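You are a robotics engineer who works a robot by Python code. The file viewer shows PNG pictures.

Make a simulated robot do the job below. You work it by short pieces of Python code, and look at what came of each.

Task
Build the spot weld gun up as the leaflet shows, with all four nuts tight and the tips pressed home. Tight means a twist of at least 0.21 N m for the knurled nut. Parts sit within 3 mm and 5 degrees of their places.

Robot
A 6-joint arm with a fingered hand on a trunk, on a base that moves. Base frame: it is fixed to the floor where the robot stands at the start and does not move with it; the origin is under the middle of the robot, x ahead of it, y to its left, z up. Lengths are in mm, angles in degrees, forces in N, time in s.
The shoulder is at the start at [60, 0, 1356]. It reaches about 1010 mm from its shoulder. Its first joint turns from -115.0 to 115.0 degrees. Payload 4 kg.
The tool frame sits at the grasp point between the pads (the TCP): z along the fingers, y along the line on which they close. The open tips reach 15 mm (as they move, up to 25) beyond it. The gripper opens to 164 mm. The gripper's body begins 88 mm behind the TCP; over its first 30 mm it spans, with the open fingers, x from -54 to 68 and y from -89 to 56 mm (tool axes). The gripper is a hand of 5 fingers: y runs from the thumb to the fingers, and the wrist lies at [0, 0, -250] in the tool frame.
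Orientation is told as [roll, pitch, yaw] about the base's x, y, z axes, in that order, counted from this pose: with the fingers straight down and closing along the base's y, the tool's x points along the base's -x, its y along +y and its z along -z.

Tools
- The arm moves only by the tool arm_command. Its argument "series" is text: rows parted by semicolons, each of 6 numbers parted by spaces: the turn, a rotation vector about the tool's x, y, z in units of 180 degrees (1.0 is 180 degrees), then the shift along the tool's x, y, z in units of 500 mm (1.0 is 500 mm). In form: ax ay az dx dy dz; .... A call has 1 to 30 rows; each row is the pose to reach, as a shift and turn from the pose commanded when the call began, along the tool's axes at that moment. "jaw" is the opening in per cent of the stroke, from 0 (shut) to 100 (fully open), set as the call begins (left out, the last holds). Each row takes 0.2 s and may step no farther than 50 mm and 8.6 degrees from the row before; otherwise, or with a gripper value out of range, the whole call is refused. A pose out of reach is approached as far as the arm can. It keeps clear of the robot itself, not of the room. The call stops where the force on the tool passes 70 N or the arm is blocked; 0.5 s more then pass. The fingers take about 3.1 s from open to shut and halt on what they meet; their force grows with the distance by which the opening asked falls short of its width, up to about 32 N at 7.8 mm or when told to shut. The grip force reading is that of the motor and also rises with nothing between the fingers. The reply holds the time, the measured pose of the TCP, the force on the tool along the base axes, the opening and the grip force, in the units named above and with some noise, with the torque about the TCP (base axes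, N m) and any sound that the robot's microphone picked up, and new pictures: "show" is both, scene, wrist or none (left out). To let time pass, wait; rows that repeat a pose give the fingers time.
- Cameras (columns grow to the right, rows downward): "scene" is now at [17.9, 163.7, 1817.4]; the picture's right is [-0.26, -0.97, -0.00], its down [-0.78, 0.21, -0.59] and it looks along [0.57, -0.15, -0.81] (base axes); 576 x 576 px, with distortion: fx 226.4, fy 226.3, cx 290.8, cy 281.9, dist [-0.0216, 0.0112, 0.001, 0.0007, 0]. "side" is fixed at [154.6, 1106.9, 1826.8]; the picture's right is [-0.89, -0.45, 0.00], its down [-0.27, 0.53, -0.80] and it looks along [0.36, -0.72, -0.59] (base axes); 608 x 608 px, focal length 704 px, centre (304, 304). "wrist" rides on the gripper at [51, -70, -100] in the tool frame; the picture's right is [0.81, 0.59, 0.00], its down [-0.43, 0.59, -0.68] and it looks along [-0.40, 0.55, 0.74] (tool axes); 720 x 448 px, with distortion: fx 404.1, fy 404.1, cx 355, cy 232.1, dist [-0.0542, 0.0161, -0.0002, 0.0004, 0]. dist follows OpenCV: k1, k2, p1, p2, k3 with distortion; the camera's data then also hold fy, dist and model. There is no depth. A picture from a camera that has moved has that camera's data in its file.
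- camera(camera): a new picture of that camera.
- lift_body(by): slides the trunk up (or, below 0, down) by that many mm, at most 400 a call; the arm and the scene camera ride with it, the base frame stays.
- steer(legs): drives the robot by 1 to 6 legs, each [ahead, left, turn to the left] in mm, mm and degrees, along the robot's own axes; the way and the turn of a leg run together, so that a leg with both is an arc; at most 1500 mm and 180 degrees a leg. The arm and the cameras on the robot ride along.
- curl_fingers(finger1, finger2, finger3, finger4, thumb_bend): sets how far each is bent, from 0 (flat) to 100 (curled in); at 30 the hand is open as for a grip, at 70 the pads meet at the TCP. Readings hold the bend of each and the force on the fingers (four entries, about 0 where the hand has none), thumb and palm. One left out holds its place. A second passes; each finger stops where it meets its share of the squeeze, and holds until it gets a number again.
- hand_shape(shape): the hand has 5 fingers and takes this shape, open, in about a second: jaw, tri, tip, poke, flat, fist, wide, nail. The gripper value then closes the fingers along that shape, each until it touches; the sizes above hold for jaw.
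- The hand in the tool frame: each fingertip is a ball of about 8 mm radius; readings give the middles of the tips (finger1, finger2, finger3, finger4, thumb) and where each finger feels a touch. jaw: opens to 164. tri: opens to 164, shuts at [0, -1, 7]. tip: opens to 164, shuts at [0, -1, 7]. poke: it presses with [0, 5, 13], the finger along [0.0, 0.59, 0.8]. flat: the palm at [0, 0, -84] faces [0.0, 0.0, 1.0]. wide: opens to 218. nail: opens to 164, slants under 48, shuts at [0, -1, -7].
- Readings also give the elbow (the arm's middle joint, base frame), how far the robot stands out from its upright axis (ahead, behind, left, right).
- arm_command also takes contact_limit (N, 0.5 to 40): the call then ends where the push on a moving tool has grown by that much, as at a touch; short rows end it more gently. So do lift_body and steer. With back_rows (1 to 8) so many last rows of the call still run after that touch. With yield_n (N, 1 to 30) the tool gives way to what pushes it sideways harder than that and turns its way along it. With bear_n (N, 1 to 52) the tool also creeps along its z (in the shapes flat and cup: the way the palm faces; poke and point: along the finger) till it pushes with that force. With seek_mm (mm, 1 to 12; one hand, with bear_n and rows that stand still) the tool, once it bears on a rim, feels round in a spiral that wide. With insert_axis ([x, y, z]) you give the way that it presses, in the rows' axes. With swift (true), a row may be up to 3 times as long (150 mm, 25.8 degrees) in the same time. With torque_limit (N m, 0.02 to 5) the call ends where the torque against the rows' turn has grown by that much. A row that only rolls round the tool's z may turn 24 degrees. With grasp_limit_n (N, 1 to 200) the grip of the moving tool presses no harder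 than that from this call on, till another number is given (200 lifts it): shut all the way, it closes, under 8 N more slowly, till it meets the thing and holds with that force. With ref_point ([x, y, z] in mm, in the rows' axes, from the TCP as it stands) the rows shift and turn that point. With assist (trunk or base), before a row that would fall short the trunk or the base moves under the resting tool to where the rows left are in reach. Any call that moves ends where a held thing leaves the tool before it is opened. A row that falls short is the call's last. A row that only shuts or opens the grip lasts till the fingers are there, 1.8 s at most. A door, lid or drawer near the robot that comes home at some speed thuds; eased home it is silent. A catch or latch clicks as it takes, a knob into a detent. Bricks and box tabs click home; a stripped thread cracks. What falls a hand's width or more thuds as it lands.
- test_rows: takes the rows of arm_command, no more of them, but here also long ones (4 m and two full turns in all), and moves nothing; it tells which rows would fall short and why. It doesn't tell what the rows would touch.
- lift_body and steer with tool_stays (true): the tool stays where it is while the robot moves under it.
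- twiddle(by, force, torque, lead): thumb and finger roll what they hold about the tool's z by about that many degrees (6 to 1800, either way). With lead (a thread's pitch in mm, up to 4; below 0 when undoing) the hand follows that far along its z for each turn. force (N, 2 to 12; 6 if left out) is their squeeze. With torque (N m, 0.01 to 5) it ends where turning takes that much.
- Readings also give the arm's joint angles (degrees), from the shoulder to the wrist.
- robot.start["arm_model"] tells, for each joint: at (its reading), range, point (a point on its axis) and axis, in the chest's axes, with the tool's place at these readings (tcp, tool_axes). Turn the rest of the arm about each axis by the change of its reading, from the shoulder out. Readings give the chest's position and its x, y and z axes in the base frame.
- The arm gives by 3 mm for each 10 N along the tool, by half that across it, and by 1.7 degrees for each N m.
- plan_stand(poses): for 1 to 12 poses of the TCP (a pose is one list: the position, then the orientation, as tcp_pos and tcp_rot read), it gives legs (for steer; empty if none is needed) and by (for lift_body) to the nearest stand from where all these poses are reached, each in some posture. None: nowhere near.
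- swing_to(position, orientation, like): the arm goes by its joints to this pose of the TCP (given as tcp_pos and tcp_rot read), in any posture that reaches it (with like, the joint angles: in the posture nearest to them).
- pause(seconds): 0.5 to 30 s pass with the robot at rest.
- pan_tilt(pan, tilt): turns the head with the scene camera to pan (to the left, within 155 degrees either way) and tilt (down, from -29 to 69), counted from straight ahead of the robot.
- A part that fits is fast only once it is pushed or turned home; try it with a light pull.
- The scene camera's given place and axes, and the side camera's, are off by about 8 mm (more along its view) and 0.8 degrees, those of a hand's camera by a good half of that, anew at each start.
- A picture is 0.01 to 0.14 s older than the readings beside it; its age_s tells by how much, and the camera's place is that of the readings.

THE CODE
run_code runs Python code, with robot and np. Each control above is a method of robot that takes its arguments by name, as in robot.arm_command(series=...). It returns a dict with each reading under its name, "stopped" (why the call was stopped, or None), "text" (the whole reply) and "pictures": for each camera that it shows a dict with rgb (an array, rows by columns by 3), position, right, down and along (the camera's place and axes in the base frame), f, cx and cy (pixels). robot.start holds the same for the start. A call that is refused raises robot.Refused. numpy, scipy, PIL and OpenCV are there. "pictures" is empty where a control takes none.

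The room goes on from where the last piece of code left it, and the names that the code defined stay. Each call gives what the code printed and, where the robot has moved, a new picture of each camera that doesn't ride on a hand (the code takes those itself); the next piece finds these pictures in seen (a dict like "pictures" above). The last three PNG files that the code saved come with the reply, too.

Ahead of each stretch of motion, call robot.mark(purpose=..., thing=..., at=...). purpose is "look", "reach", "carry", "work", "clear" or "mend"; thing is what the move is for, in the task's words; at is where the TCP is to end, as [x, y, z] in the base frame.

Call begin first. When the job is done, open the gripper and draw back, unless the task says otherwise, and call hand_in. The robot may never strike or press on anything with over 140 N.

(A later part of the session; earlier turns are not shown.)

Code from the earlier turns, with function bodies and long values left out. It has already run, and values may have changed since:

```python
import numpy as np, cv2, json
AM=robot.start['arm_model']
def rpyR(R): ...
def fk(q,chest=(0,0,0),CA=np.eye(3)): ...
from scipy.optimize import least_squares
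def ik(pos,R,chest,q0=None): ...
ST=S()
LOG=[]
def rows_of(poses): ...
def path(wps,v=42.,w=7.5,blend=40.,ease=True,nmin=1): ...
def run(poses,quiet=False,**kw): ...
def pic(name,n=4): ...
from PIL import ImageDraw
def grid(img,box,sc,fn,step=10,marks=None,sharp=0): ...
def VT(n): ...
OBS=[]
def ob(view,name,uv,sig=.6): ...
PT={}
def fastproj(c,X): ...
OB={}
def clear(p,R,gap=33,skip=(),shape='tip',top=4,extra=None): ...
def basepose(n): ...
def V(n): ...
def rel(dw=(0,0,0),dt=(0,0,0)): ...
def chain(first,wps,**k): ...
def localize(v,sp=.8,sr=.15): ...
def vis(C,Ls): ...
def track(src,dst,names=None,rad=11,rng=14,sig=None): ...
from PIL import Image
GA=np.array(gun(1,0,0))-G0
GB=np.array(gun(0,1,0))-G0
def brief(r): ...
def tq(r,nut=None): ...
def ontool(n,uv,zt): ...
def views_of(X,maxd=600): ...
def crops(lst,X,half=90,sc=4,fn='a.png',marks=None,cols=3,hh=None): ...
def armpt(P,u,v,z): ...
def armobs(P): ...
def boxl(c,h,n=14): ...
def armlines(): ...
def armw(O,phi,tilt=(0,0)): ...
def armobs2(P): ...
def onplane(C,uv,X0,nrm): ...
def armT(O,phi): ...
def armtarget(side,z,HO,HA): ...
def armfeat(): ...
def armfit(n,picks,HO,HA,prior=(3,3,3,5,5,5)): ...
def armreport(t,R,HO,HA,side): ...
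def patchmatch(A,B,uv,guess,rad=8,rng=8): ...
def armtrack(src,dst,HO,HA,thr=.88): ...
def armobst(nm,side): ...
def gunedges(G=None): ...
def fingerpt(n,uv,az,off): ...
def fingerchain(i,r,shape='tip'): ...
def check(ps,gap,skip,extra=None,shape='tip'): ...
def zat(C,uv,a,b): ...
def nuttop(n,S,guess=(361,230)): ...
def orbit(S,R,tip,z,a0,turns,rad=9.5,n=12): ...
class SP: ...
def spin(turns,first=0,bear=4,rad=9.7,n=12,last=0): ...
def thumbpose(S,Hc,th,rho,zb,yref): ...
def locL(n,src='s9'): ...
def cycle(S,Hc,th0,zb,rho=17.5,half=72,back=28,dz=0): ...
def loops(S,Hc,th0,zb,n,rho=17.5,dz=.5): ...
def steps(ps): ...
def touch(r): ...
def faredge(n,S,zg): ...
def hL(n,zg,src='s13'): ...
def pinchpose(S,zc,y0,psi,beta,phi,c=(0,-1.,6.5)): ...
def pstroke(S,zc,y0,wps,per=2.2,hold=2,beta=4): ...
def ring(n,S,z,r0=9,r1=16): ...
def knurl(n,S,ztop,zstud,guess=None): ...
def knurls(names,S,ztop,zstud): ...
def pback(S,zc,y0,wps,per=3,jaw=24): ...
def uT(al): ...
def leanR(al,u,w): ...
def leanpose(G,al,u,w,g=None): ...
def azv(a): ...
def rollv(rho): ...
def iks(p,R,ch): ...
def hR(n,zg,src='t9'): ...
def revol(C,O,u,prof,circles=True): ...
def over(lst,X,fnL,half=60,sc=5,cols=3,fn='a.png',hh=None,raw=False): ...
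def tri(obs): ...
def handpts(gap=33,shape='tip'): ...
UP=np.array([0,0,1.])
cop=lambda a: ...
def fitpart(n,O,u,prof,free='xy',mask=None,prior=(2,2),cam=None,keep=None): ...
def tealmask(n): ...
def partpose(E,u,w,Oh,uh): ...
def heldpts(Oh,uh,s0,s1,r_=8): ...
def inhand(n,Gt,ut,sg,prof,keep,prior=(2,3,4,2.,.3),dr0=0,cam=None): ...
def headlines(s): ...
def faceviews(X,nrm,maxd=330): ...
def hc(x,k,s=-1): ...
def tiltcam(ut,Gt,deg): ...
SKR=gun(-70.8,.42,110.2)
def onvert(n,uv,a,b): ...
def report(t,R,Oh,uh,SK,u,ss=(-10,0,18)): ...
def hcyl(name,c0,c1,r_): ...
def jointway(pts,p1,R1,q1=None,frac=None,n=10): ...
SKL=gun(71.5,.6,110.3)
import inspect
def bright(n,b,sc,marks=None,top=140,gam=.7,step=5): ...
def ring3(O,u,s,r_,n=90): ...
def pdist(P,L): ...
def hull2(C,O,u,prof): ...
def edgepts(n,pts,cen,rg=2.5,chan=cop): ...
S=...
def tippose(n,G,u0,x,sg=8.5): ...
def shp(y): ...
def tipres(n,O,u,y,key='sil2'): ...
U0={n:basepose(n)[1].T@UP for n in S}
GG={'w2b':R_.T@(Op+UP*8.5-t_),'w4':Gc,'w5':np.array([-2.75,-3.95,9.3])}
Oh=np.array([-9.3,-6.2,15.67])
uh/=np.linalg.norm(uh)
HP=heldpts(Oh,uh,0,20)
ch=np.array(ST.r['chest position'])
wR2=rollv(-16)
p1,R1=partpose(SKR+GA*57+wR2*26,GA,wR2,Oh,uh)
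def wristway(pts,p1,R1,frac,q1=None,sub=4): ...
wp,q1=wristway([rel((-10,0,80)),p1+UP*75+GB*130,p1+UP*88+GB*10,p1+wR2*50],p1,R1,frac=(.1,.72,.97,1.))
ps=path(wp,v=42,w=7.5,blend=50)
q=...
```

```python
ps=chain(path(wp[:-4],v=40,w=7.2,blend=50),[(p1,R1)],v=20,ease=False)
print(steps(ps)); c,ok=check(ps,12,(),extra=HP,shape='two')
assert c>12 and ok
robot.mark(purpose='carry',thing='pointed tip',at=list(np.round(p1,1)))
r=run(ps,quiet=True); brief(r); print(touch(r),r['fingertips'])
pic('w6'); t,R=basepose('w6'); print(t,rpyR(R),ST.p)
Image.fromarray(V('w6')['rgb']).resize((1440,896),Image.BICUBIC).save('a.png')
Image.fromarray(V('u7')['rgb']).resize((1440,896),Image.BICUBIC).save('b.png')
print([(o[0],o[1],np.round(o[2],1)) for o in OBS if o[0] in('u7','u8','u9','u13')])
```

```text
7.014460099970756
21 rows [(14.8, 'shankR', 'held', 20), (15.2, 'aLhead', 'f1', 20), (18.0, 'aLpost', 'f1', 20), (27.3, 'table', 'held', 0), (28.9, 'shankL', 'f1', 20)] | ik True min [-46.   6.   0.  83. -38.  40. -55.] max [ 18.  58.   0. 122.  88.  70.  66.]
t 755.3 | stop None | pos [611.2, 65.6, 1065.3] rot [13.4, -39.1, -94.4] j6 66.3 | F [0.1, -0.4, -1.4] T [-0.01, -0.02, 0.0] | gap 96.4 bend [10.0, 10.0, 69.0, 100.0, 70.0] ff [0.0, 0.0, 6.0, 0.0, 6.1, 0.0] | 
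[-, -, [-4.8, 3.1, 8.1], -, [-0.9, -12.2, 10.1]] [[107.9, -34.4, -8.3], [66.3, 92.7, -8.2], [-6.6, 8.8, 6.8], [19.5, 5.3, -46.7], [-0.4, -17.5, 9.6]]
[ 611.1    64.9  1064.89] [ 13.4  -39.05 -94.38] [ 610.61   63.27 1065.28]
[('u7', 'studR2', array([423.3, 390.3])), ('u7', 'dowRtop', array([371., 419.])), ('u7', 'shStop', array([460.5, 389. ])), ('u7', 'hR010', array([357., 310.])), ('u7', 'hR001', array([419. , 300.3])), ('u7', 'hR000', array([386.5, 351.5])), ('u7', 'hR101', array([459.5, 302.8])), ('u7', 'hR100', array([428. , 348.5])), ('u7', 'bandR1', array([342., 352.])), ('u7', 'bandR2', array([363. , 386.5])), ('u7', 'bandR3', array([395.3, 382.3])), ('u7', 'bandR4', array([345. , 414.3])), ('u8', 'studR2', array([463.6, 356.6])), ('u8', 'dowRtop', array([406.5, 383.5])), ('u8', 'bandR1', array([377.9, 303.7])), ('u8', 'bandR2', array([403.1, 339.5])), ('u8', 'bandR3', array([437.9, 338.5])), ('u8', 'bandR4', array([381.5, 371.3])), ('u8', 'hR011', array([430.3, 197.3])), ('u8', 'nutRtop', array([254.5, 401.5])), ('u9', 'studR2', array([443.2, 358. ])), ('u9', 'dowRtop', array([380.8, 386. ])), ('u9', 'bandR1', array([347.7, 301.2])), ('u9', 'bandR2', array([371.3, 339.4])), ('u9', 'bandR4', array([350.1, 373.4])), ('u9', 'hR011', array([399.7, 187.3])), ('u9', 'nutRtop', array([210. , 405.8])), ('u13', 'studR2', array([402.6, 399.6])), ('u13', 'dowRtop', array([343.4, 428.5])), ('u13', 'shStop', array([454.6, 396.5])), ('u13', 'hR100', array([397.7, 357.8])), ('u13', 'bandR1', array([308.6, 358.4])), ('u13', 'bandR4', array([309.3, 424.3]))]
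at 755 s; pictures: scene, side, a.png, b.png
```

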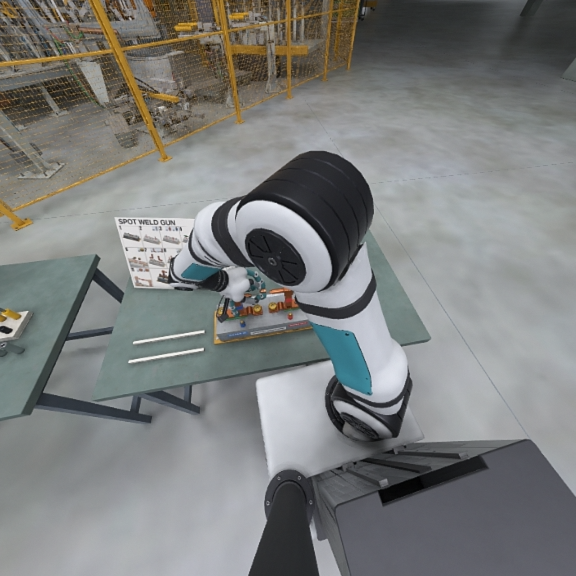

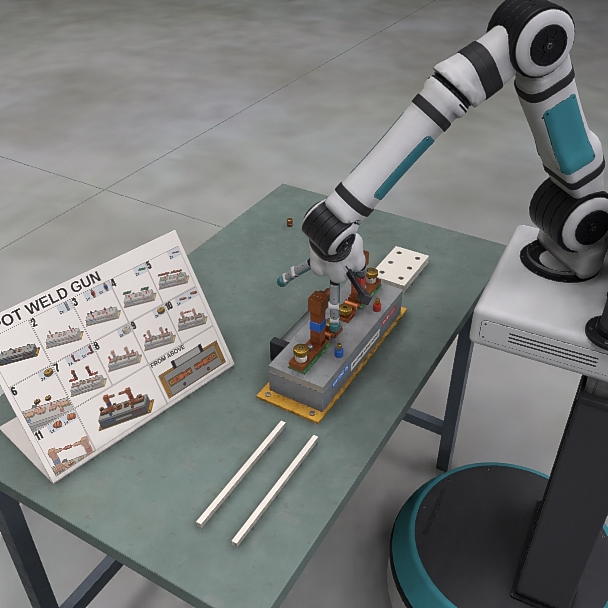

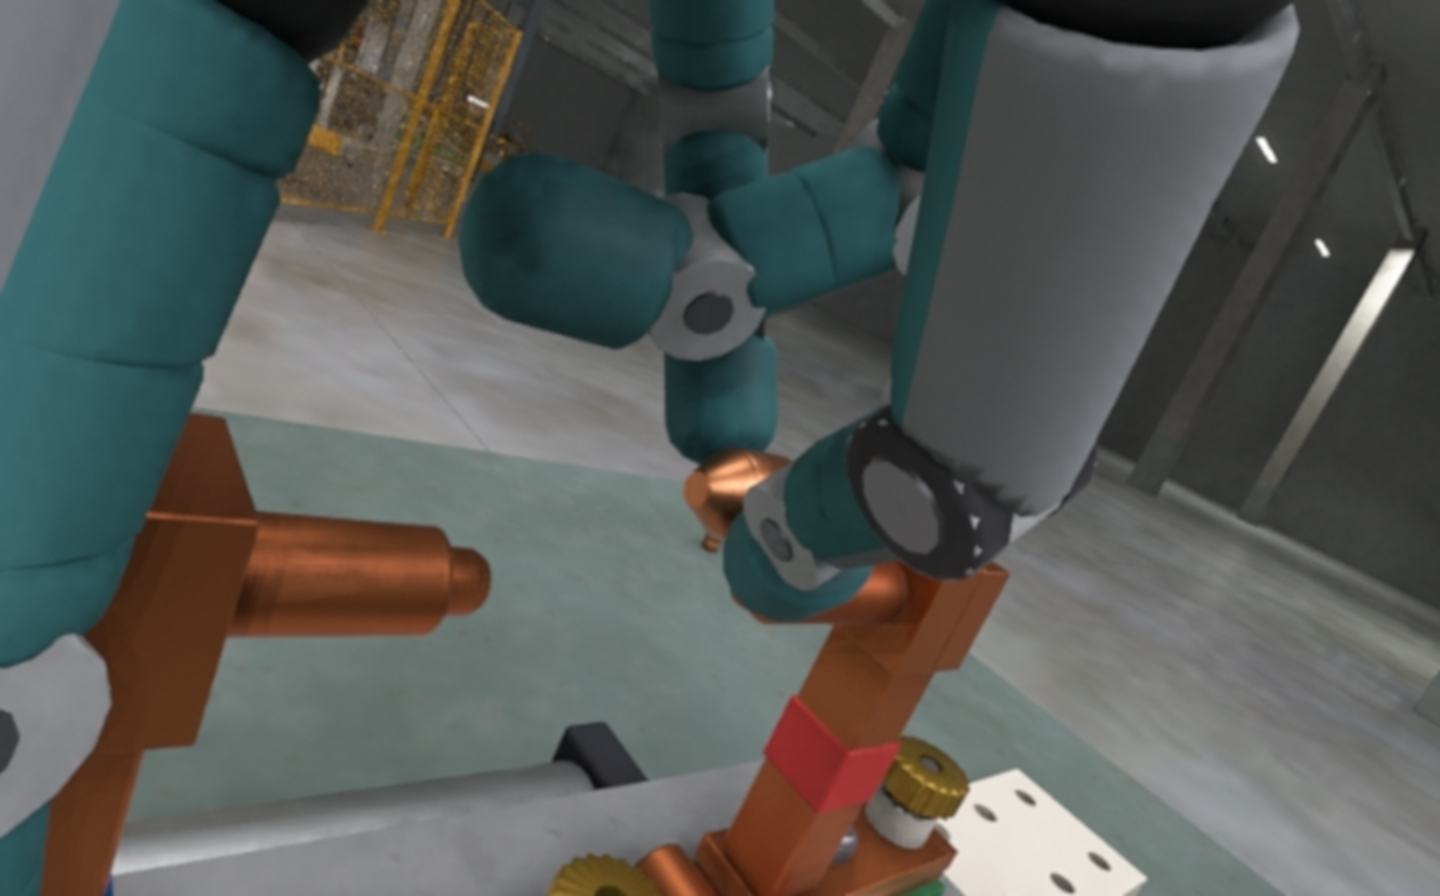

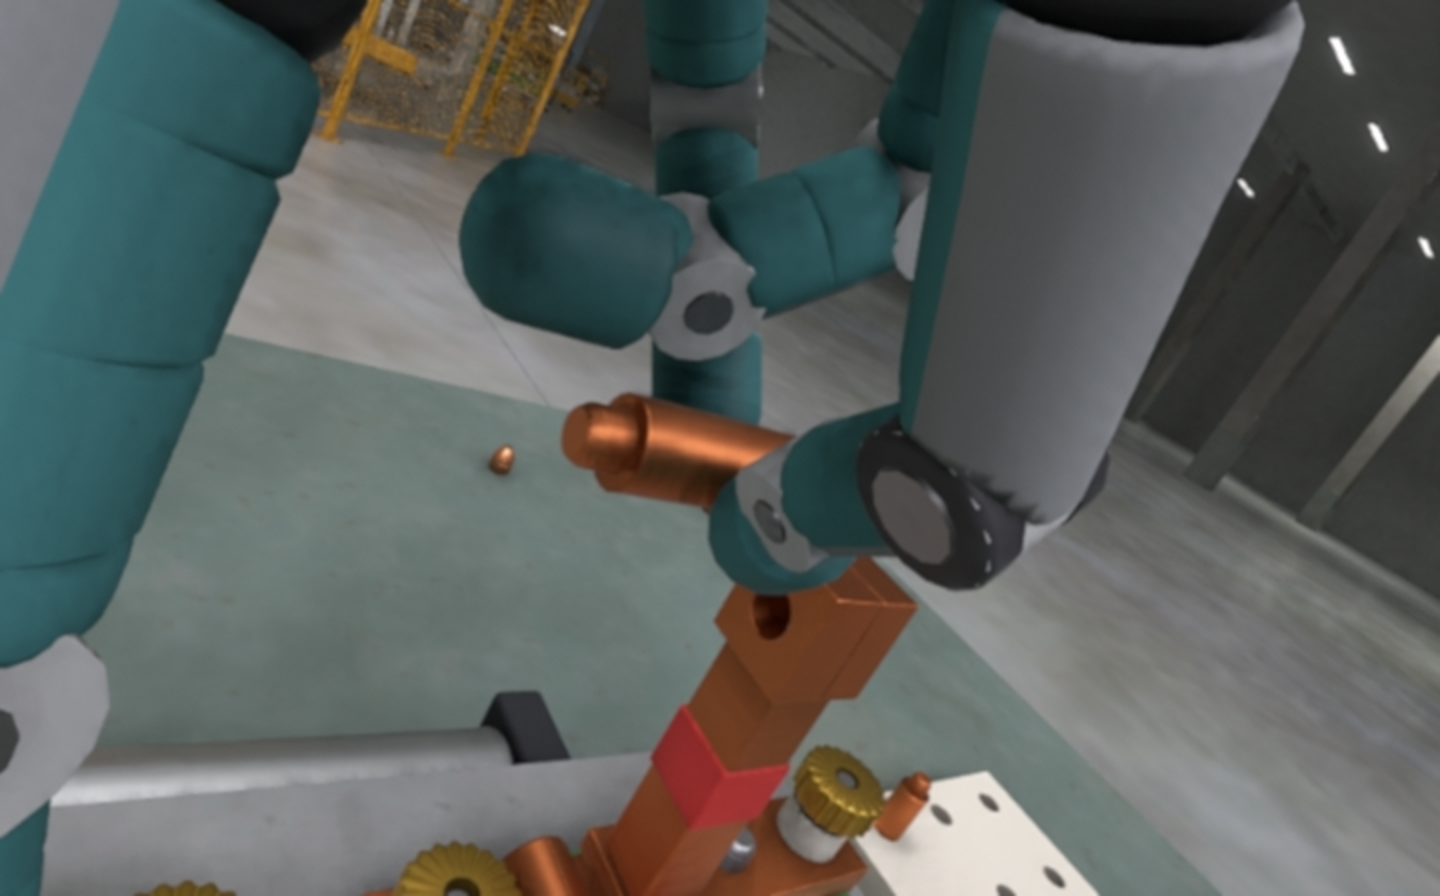

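```python
track('u7','w6',names=['studR2','dowRtop','hR101','hR100','hR000','bandR1','bandR2','bandR3','bandR4'],rad=9)
print([(o[1],np.round(o[2],1)) for o in OBS if o[0]=='w6'])
print({k:np.round([(PT[k]-SKR)@GA,(PT[k]-SKR)@GB,(PT[k]-SKR)[2]],1) for k in PT if k.startswith(('hR','hL','bandR','bandL'))})
t,R=localize('w6')
C=V('w6')
SHR=[(0,8),(39.7,8),(39.7,5),(47.7,5)]; SHL=[(0,8),(27.8,8),(27.8,5),(35.8,5)]
def scene_lines(C): return revol(C,SKR,GA,SHR)+revol(C,SKL,-GA,SHL)
im=grid(C['rgb'],(60,200,520,448),3,None,step=20,marks=vis(C,scene_lines(C))); D=ImageDraw.Draw(im)
for k in PT:
    if k.startswith(('hR','hL','bandR','studR2','dowRtop')):
        q=(fastproj(C,PT[k])[0]-[60,200])*3; D.ellipse([*(q-2),*(q+2)],outline=(0,255,0)); D.text(tuple(q+3),k,fill=(0,255,0))
im.save('a.png')
bright('w6',(332,212,404,276),14,top=220,gam=.8).save('b.png')
```

```text
lost studR2 0.76
lost dowRtop 0.86
lost hR000 0.83
lost hR101 0.88
lost bandR2 0.85
lost bandR3 0.66
[('hR100', array([478. , 334.3])), ('bandR1', array([397.5, 346.7])), ('bandR4', array([408.4, 406.5]))]
{'hR010': array([ -0.3,  13.9, -14.2]), 'hR001': array([  0.3, -13.5,  14.8]), 'hR000': array([ -0. , -13.4, -14.4]), 'hR101': array([-29.1, -13.8,  14.9]), 'hR100': array([-29.3, -13.5, -14.3]), 'bandR1': array([ -3.5,  11. , -39.5]), 'bandR2': array([ -3.4, -10.8, -39.8]), 'bandR3': array([-25.6, -11.1, -39.7]), 'bandR4': array([ -3.4, -10.8, -59.1]), 'hR011': array([-0. , 13.8, 14.9]), 'bandL1': array([145.4, -10.9, -39.4]), 'bandL2': array([145.4,  11.1, -39.3]), 'bandL3': array([167.5,  11.2, -39.8]), 'bandL4': array([145.5,  11.2, -59.1]), 'bandL5': array([145.4, -11. , -58.5]), 'hL001': array([142.8, -13.8,  14.4])}
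w6 corr [-0.13  0.86 -0.91  0.06  0.03  0.  ] res {'hR100': [0.7, -0.4], 'bandR1': [-0.6, 0.8], 'bandR4': [-0.1, -0.2]}
  pose [ 610.97   65.77 1063.97] [ 13.36 -38.99 -94.35]
at 755 s; pictures: a.png, b.png
```

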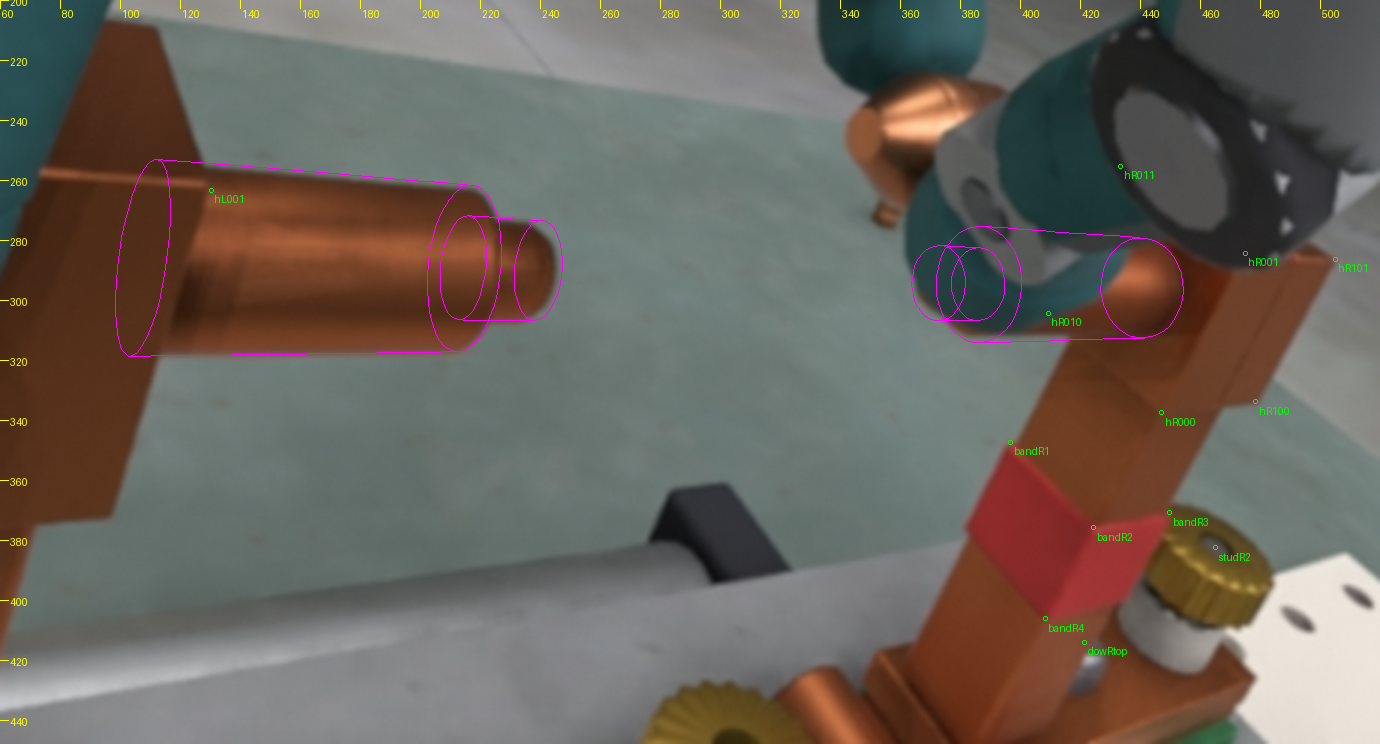

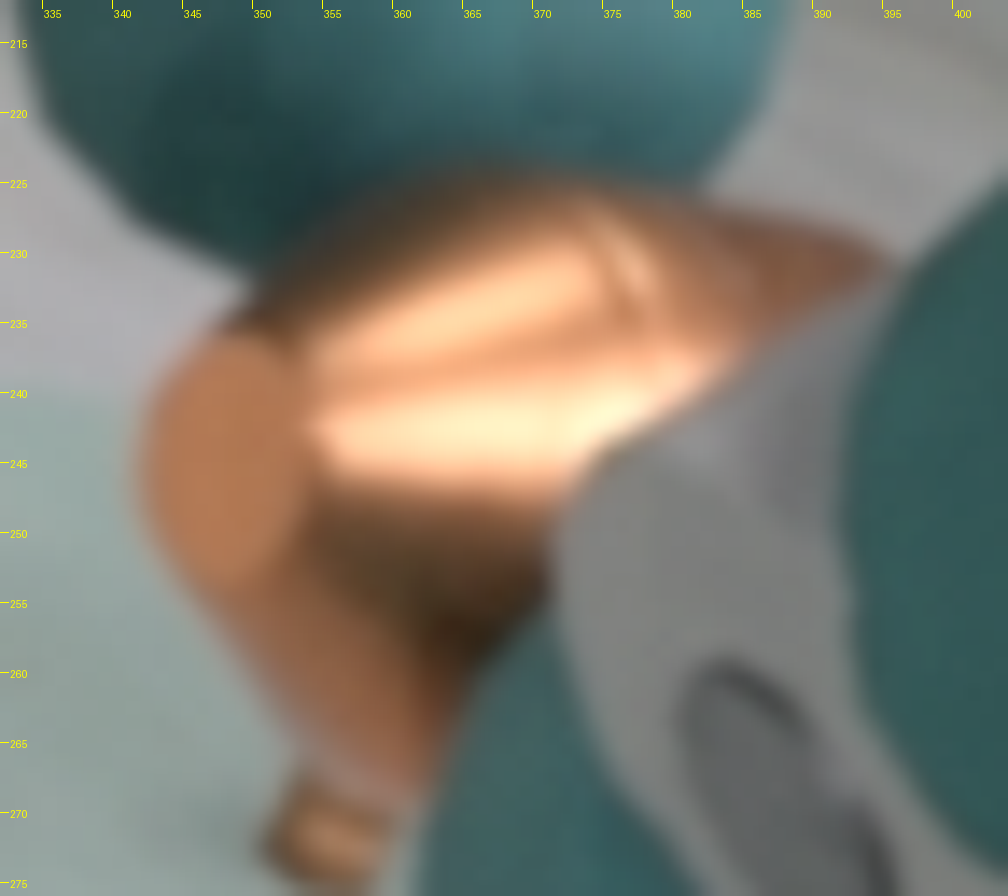

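```python
S['w6']=dict(sil=[(359.5,269.5),(356,267),(352,262),(347,255.5),(343,250),(341.7,245),(343,239.5),(347,235.5),(350,232.5),(355,228),(360,224.5),(366,223),(372,224),(378,225.5),(384,226.7),(390,228),(393.5,229.3)],gr=[],top=[(352.3,238),(353.6,243),(353.2,248),(351,252.3),(348,254)])
P=np.array(S['w6']['sil'],float); S['w6']['sil2']=edgepts('w6',P,P.mean(0),1.5); print(np.abs(S['w6']['sil2']-P).max(1).round(1))
for n in S: S[n]['gr']=[]
U0['w6']=uh.copy(); U0['w5']=uh.copy(); GG['w6']=np.array([-2.85,-4.55,9.1])
for key in ('sil','sil2'):
  def f(z):
    y=z[:6]; o=[]
    for i,n in enumerate(S):
        x=z[6+5*i:11+5*i]; o+=[tipres(n,*tippose(n,GG[n],U0[n],x),y,key),x/np.array([5,5,.3,.3,1.] if n=='w2b' else [5,5,20,20,1.])]
    return np.r_[np.concatenate(o),(y-[0,11.5,1.5,2.7,6.5,3])/[.3,2,.6,1,2,1]]
  s_=least_squares(f,np.r_[0,11,1,2.7,6.5,3,np.zeros(20)],loss='soft_l1'); z=s_.x; sd=np.sqrt(np.diag(np.linalg.pinv(s_.jac.T@s_.jac)))
  print(key,'shape',z[:6],'rms',np.sqrt(np.mean(s_.fun**2)))
  for i,n in enumerate(S): print(n,z[6+5*i:11+5*i],sd[6+5*i:11+5*i],*tippose(n,GG[n],U0[n],z[6+5*i:11+5*i]))
  if key=='sil': YS=z[:6].copy(); Oh6,uh6=tippose('w6',GG['w6'],U0['w6'],z[21:26])
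def tipover(n,O,u,y,b,sc=14,top=220,gam=.8):
    C=VT(n); im=bright(n,b,sc,top=top,gam=gam); D=ImageDraw.Draw(im)
    for L in (hull2(C,O,u,shp(y)),fastproj(C,ring3(O,u,y[1],8+y[0])),fastproj(C,ring3(O,u,18.2+y[2],y[5]))): D.line([tuple(q) for q in (L-b[:2])*sc],fill=(255,0,255))
    return im
tipover('w6',Oh6,uh6,YS,(332,212,404,276)).save('a.png')
bright('w6',(350,270,520,430),6,top=200,gam=.75,step=10).save('b.png')
```

```text
[1.  1.  0.5 0.5 0.3 0.  0.3 0.2 0.7 0.  0.5 1.  0.4 0.3 0.1 0.1 0.5]
sil shape [-0.13 11.59  1.85  2.17  6.5   3.12] rms 0.6445257750227479
w2b [-0.22 -0.77  0.15  0.09 -0.61] [0.04 0.12 0.29 0.32 0.92] [-13.46  -3.58  16.79] [ 0.75  0.24 -0.61]
w4 [ 0.73  0.09  1.7   0.32 -0.43] [0.06 0.23 0.54 1.4  0.98] [-8.92 -5.57 15.27] [ 0.77  0.23 -0.59]
w5 [ 1.33 -0.98 -0.04  1.39  0.65] [0.05 0.22 0.5  1.23 1.03] [-9.59 -6.24 15.87] [ 0.78  0.15 -0.61]
w6 [ 1.73  0.13  0.74 -3.92  0.33] [0.06 0.18 0.52 1.03 0.92] [-8.39 -5.72 15.87] [ 0.77  0.06 -0.64]
sil2 shape [-0.25 11.78  1.98  2.15  6.5   2.99] rms 0.8759951928584291
w2b [ 0.02 -0.94  0.13  0.12 -0.39] [0.05 0.11 0.28 0.33 0.86] [-13.5   -3.7   17.13] [ 0.75  0.24 -0.61]
w4 [ 0.82  0.27  1.03 -2.07 -0.34] [0.06 0.25 0.56 1.55 0.92] [-8.67 -5.18 15.6 ] [ 0.76  0.2  -0.62]
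w5 [ 1.4  -0.86  0.19 -1.06  0.25] [0.05 0.21 0.57 1.37 0.87] [-9.23 -6.07 15.75] [ 0.77  0.11 -0.62]
w6 [ 1.72  0.01  1.56 -4.15  0.44] [0.07 0.19 0.59 1.09 1.  ] [-8.59 -5.65 15.89] [ 0.77  0.05 -0.63]
at 755 s; pictures: a.png, b.png
```

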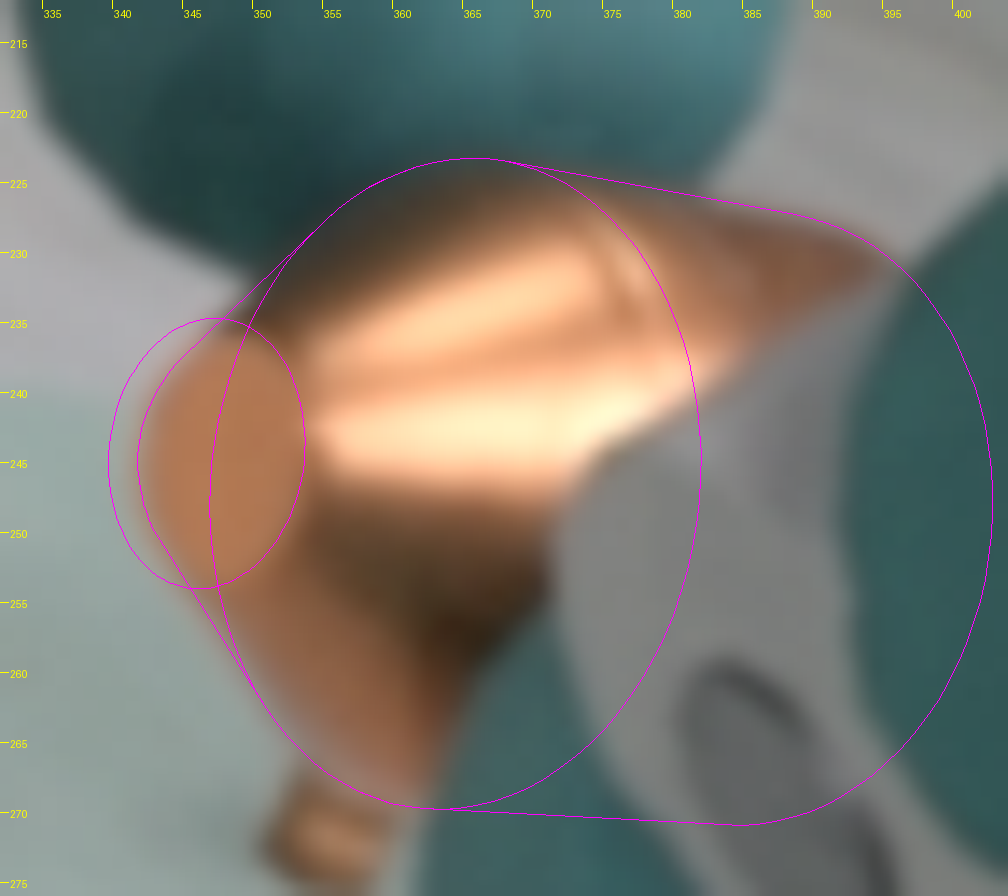

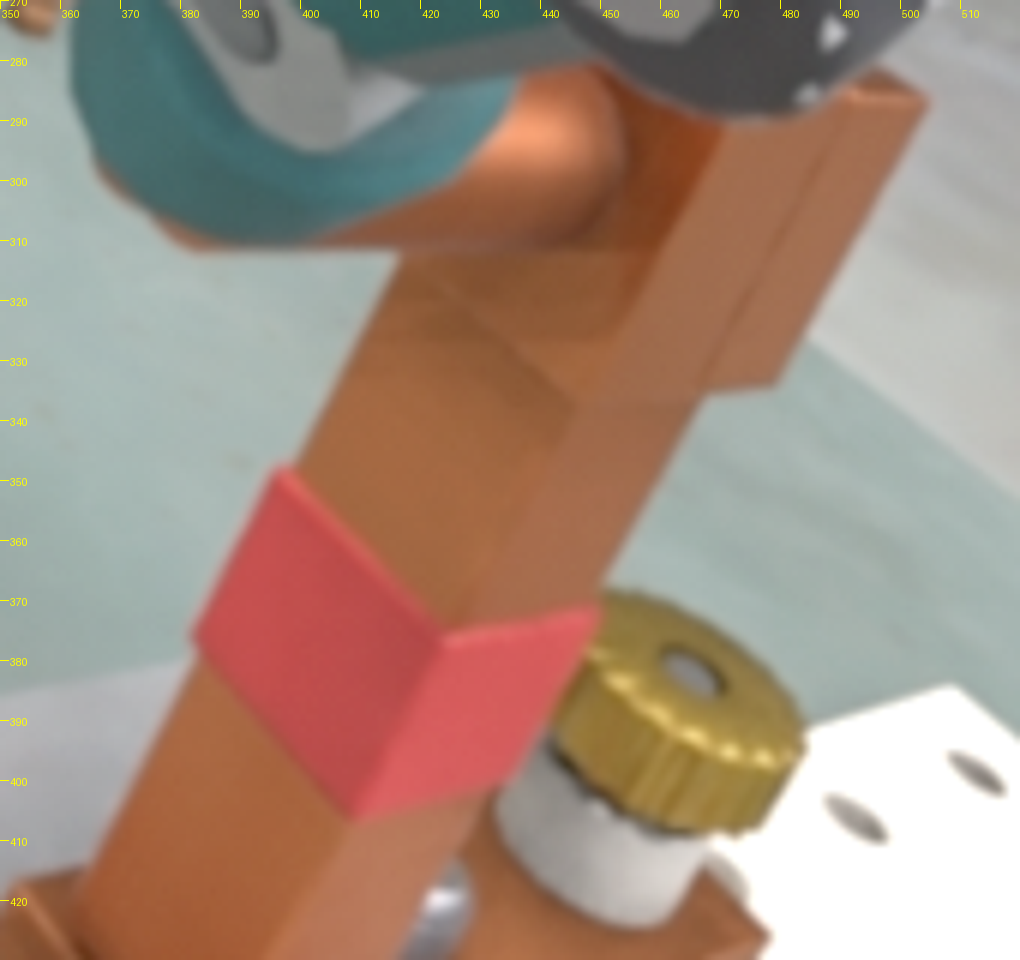

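```python
def shp(y): return [(0,8+y[0]),(y[1],8+y[0]),(18.2+y[2],y[3])]
def tipres(n,O,u,y,key='sil2'):
    C=VT(n); d=S[n]
    o=[pdist(np.array(d[key],float),hull2(C,O,u,shp(y)))/.4]
    if d['gr']: o.append(np.abs(pdist(np.array(d['gr'],float),fastproj(C,ring3(O,u,y[1]+y[4],8+y[0]))))/.7)
    if d['top']: o.append(np.abs(pdist(np.array(d['top'],float),fastproj(C,ring3(O,u,18.2+y[2],y[3]+y[5]))))/.4)
    return np.concatenate(o)
def tipover(n,O,u,y,b,sc=14,top=220,gam=.8):
    C=VT(n); im=bright(n,b,sc,top=top,gam=gam); D=ImageDraw.Draw(im)
    for L in (hull2(C,O,u,shp(y)),fastproj(C,ring3(O,u,y[1],8+y[0])),fastproj(C,ring3(O,u,18.2+y[2],y[3]))): D.line([tuple(q) for q in (L-b[:2])*sc],fill=(255,0,255))
    return im
S['w6']['gr']=[(374,226.5),(377,230),(379,235)]
for key in ('sil2','sil'):
  def f(z):
    y=z[:6]; o=[]
    for i,n in enumerate(S):
        x=z[6+5*i:11+5*i]; o+=[tipres(n,*tippose(n,GG[n],U0[n],x),y,key),x/np.array([5,5,.3,.3,1.] if n=='w2b' else [5,5,20,20,1.])]
    return np.r_[np.concatenate(o),(y-[0,11.5,1.5,2.7,0,-.1])/[.3,2,.6,1,.3,.2]]
  s_=least_squares(f,np.r_[0,11,1,2.7,0,0,np.zeros(20)],loss='soft_l1'); z=s_.x; sd=np.sqrt(np.diag(np.linalg.pinv(s_.jac.T@s_.jac)))
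  print(key,'shape',z[:6],'rms',np.sqrt(np.mean(s_.fun**2)))
  for i,n in enumerate(S): print(n,z[6+5*i:11+5*i],sd[6+5*i:11+5*i],*tippose(n,GG[n],U0[n],z[6+5*i:11+5*i]))
YS=z[:6].copy(); Oh6,uh6=tippose('w6',GG['w6'],U0['w6'],z[21:26])
tipover('w6',Oh6,uh6,YS,(332,212,404,276)).save('a.png')
tipover('w2b',*tippose('w2b',GG['w2b'],U0['w2b'],z[6:11]),YS,(340,206,412,270),top=160).save('b.png')
for k,uv in dict(bandR2=(423.8,376.2),bandR3=(449.7,370.8),studR2=(465.3,382),hR101=(504.8,286.7),hR000=(446.5,337.7),hR100=(479,334.2),bandR1=(396.7,347.2)).items():
    OBS[:]=[o for o in OBS if (o[0],o[1])!=('w6',k)]; ob('w6',k,np.array(uv))
t,R=localize('w6')
report(t,R,Oh6,uh6,SKR,GA,ss=(0,10,20)); print(R@uh6@np.c_[GA,GB,UP])
```

```text
sil2 shape [-0.26 11.89  1.67  2.54  0.04  0.2 ] rms 0.9440301188659488
w2b [ 0.01 -0.95  0.13  0.18 -0.3 ] [0.05 0.11 0.28 0.37 0.83] [-13.54  -3.67  17.19] [ 0.75  0.24 -0.61]
w4 [ 0.82  0.17  1.08 -1.06 -0.35] [0.06 0.24 0.57 1.68 0.92] [-8.76 -5.39 15.53] [ 0.76  0.22 -0.61]
w5 [ 1.4  -0.93  0.15 -0.77  0.27] [0.05 0.22 0.53 1.56 0.88] [-9.3  -6.14 15.76] [ 0.78  0.11 -0.62]
w6 [ 1.73 -0.07  1.73 -3.7   0.43] [0.06 0.19 0.6  1.14 0.96] [-8.67 -5.76 15.85] [ 0.78  0.05 -0.63]
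sil shape [-0.14 11.78  1.56  2.55  0.18  0.33] rms 0.7313873209487565
w2b [-0.22 -0.81  0.16  0.17 -0.44] [0.04 0.11 0.29 0.36 0.87] [-13.55  -3.53  16.91] [ 0.76  0.24 -0.61]
w4 [ 0.72 -0.05  1.83  1.57 -0.48] [0.06 0.24 0.56 1.63 0.99] [-9.04 -5.85 15.14] [ 0.78  0.25 -0.58]
w5 [ 1.33 -1.12 -0.05  2.3   0.57] [0.05 0.23 0.5  1.44 1.  ] [-9.68 -6.49 15.76] [ 0.79  0.16 -0.6 ]
w6 [ 1.74  0.03  0.8  -3.39  0.42] [0.06 0.19 0.54 1.17 0.93] [-8.52 -5.81 15.9 ] [ 0.77  0.07 -0.64]
w6 corr [-0.12  0.55 -0.75  0.14  0.04 -0.01] res {'bandR4': [-0.3, -0.1], 'bandR2': [0.6, -0.1], 'bandR3': [-0.0, 0.2], 'studR2': [-0.1, 0.5], 'hR101': [0.1, -0.3], 'hR000': [0.4, -0.0], 'hR100': [-0.6, -0.3], 'bandR1': [-0.1, 0.4]}
  pose [ 610.99   65.46 1064.14] [ 13.33 -38.91 -94.34]
  s 0 along 59.72  b -6.43  z 23.22
  s 10 along 69.70  b -7.05  z 23.32
  s 20 along 79.68  b -7.67  z 23.42
[ 1.   -0.06  0.01]
at 755 s; pictures: a.png, b.png
```

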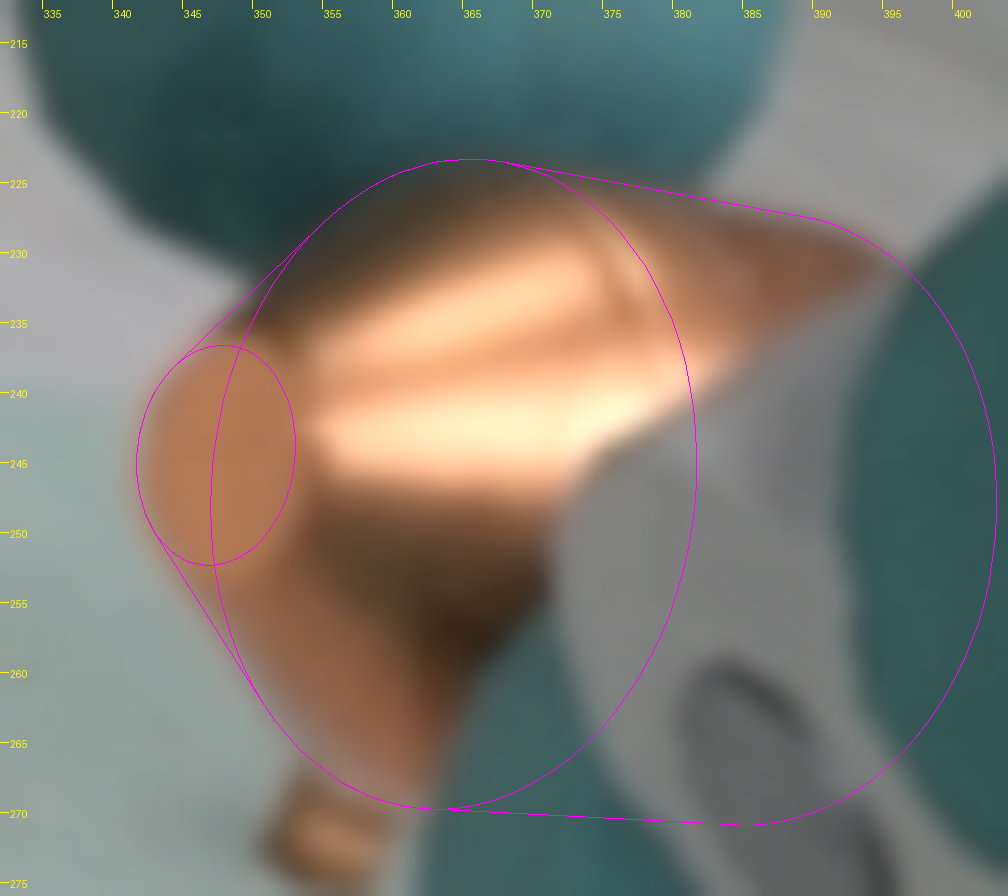

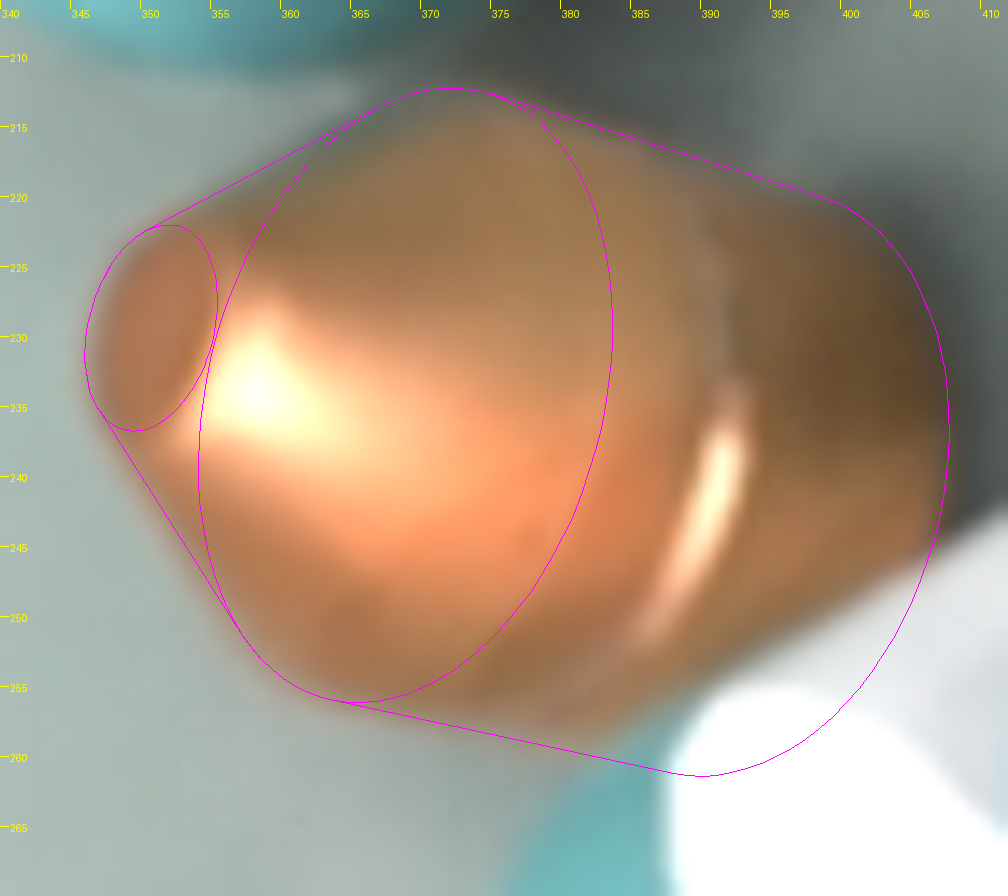

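```python
Oh=np.array([-8.7,-5.85,15.87]); uh=np.array([.775,.085,-.627]); uh/=np.linalg.norm(uh)
ST.p=t.copy(); ST.R=R.copy()
p2,R2=partpose(SKR+GA*53+UP*.4,GA,wR2,Oh,uh)
pm,_=partpose(SKR+GA*56+UP*.4+wR2*7,GA,wR2,Oh,uh)
ps=path([(pm,R2),(p2,R2)],v=8,w=3,blend=8)
check(ps,12,('shankR',),shape='two')
print([clear(*partpose(SKR+GA*s,GA,wR2,Oh,uh),12,(),'two',3,None) for s in (38,46,53)])
robot.mark(purpose='carry',thing='pointed tip',at=list(np.round(p2,1)))
r=run(ps,quiet=True); brief(r); print(touch(r),r['fingertips'])
pic('w7'); track('w6','w7',rad=9); t,R=localize('w7'); print(ST.p)
report(t,R,Oh6,uh6,SKR,GA,ss=(0,10,20))
C=V('w7'); grid(C['rgb'],(60,140,520,420),3,'a.png',step=20,marks=vis(C,scene_lines(C)))
tipover('w7',Oh6,uh6,YS,(332,212,404,276)).save('b.png')
```

```text
5 rows [(3.4, 'aLhead', 'f1', 4), (5.0, 'aLpost', 'f1', 4), (15.0, 'fitBg2', 'f1', 4), (15.5, 'shankL', 'f4', 4)] | ik True min [-44.  20.   0. 117. -39.  68.  67.] max [-43.  23.   0. 117. -38.  69.  71.]
[[(-6.6, 'shankR', 'th'), (3.4, 'aLhead', 'f1'), (5.7, 'aLpost', 'f1')], [(0.3, 'shankR', 'f3'), (3.4, 'aLhead', 'f1'), (5.0, 'aLpost', 'f1')], [(3.4, 'aLhead', 'f1'), (5.0, 'aLpost', 'f1'), (5.3, 'shankR', 'f3')]]
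t 756.7 | stop None | pos [615.4, 57.0, 1041.0] rot [15.3, -39.4, -98.3] j6 70.6 | F [0.1, -0.1, -0.4] T [0.02, -0.01, -0.01] | gap 96.4 bend [10.0, 10.0, 69.0, 100.0, 70.0] ff [0.0, 0.0, 6.0, 0.1, 6.1, 0.1] | 
[-, -, [-5.1, 3.2, 8.9], -, [-0.5, -12.4, 9.8]] [[107.9, -34.4, -8.3], [66.3, 92.7, -8.2], [-6.6, 8.8, 6.8], [19.5, 5.3, -46.7], [-0.4, -17.5, 9.6]]
lost bandR3 0.83
lost studR2 0.77
lost hR101 0.67
w7 corr [ 1.32  0.75  0.17  0.09 -0.06  0.06] res {'bandR4': [-0.6, 0.4], 'bandR2': [0.8, 0.1], 'hR000': [0.7, -0.8], 'hR100': [-1.0, 0.7], 'bandR1': [-0.1, -0.8]}
  pose [ 616.73   57.8  1040.76] [ 15.28 -39.26 -98.24]
[ 617.59   58.37 1041.22]
  s 0 along 52.47  b -0.85  z -0.09
  s 10 along 62.47  b -1.01  z -0.08
  s 20 along 72.47  b -1.17  z -0.06
at 757 s; pictures: scene, side, a.png, b.png
```

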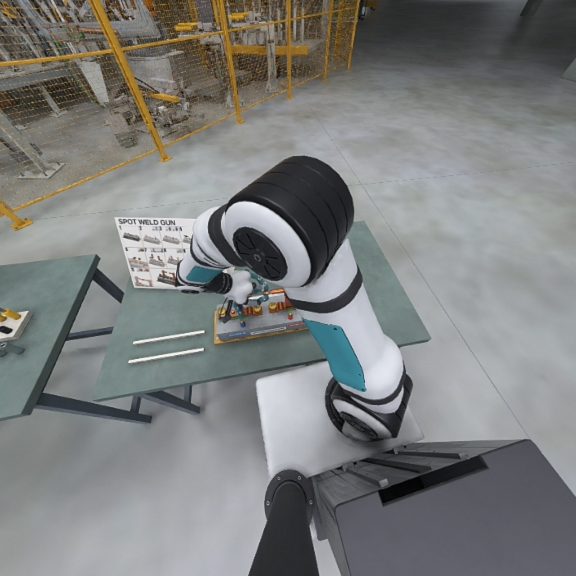

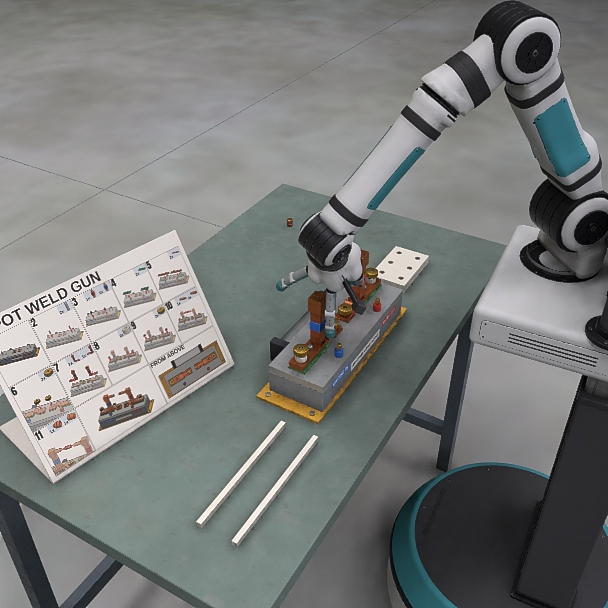

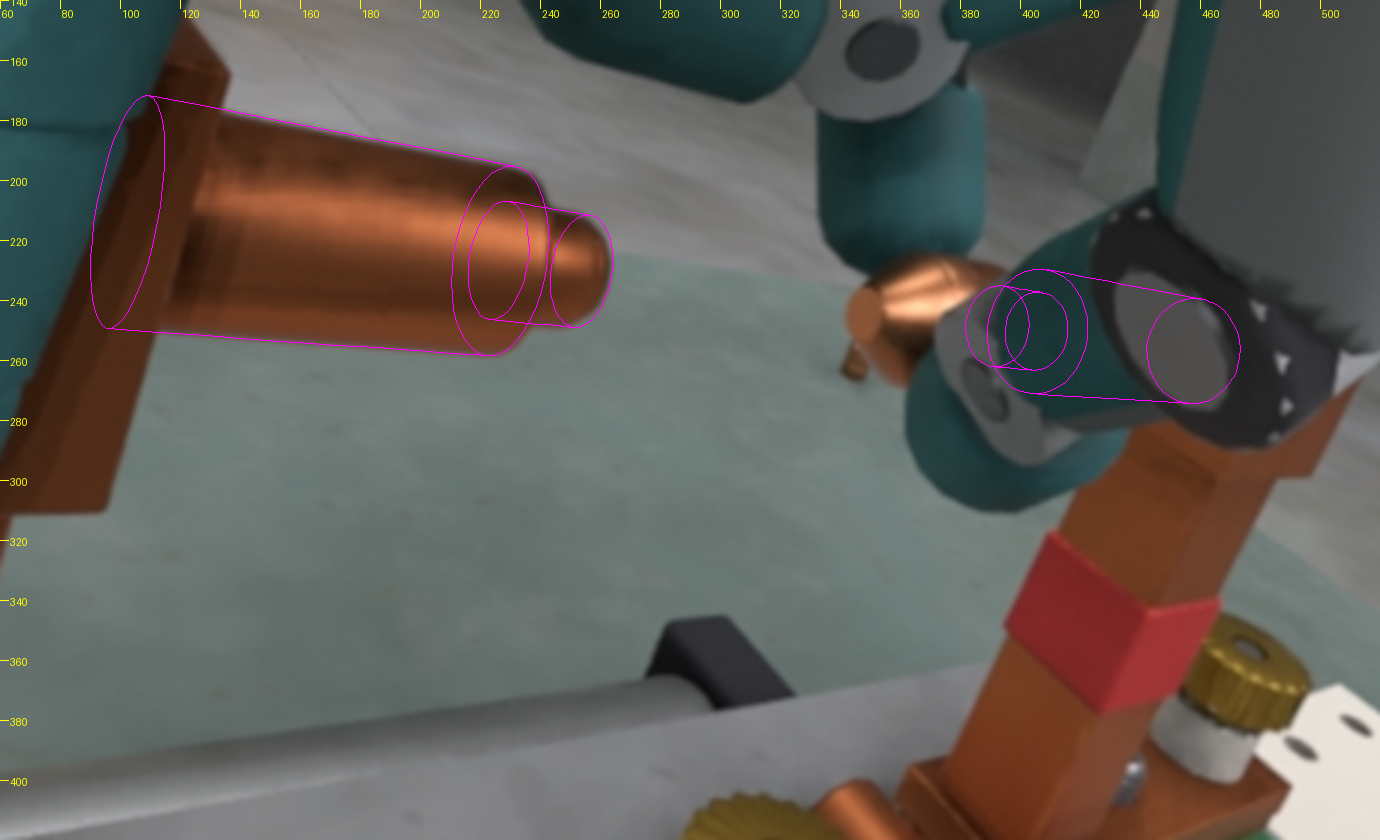

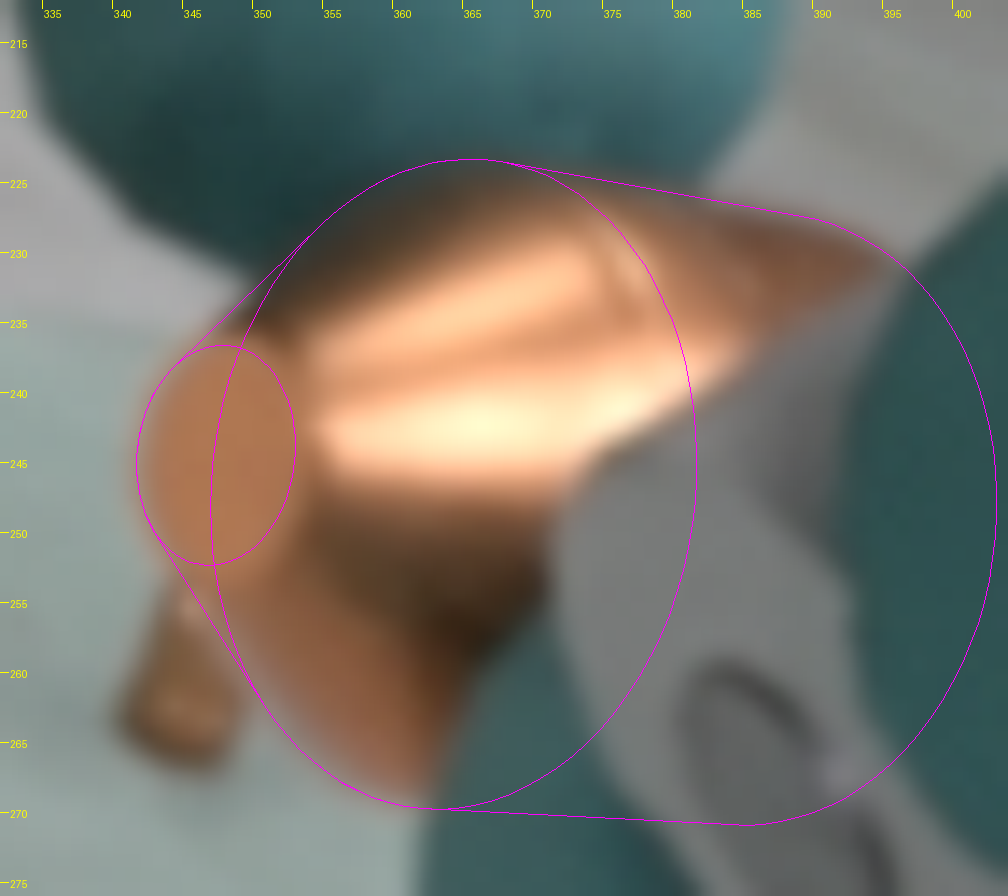

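```python
ST.p=t.copy(); ST.R=R.copy(); Rc=R.copy()
pa=t+GB*.85+UP*.45
ps=[(t+(GB*.85+UP*.45)*.6-GA*1.0,Rc)]+[(pa-GA*s,Rc) for s in np.arange(2.2,15.5,1.2)]
robot.mark(purpose='work',thing='pointed tip',at=list(np.round(pa-GA*12.7,1)))
r=run(ps,quiet=True,contact_limit=3.5); brief(r); print(touch(r),r['fingertips'])
pic('w8'); track('w7','w8',rad=9); t,R=localize('w8'); print(ST.p)
report(t,R,Oh6,uh6,SKR,GA,ss=(0,10,20)); print('F a,b,z',np.array(r['ft_force'])@np.c_[GA,GB,UP])
C=V('w8'); grid(C['rgb'],(60,140,520,420),3,'a.png',step=20,marks=vis(C,scene_lines(C)))
tipover('w8',Oh6,uh6,YS,(332,212,404,276)).save('b.png')
```

```text
t 758.7 | stop stopped in row 7: the force on the tool changed by as much as was asked; the commanded pose now lies on the row's line, as far along as the tool got | pos [617.2, 51.7, 1041.3] rot [15.3, -39.4, -98.3] j6 70.5 | F [-0.7, 0.6, 0.7] T [0.03, 0.01, 0.0] | gap 96.4 bend [10.0, 10.0, 69.0, 100.0, 70.0] ff [0.0, 0.0, 6.9, 0.0, 6.5, 0.0] | 
[-, -, [-4.0, 2.9, 8.0], -, [-0.8, -11.5, 10.2]] [[107.9, -34.4, -8.3], [66.3, 92.7, -8.2], [-6.2, 7.7, 6.7], [19.5, 5.3, -46.7], [-0.4, -17.5, 9.6]]
w8 corr [ 0.17  0.07  0.52  0.05 -0.04  0.01] res {'bandR4': [-0.5, 0.5], 'bandR2': [0.6, -0.1], 'hR000': [0.5, -0.5], 'hR100': [-0.7, 0.7], 'bandR1': [0.2, -1.0]}
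  pose [ 616.68   51.87 1041.39] [ 15.31 -39.23 -98.29]
[ 617.2   51.7 1041.3]
  s 0 along 46.56  b -0.57  z 0.53
  s 10 along 56.56  b -0.72  z 0.55
  s 20 along 66.56  b -0.87  z 0.57
F a,b,z [ 0.56 -0.73  0.7 ]
at 759 s; pictures: scene, side, a.png, b.png
```

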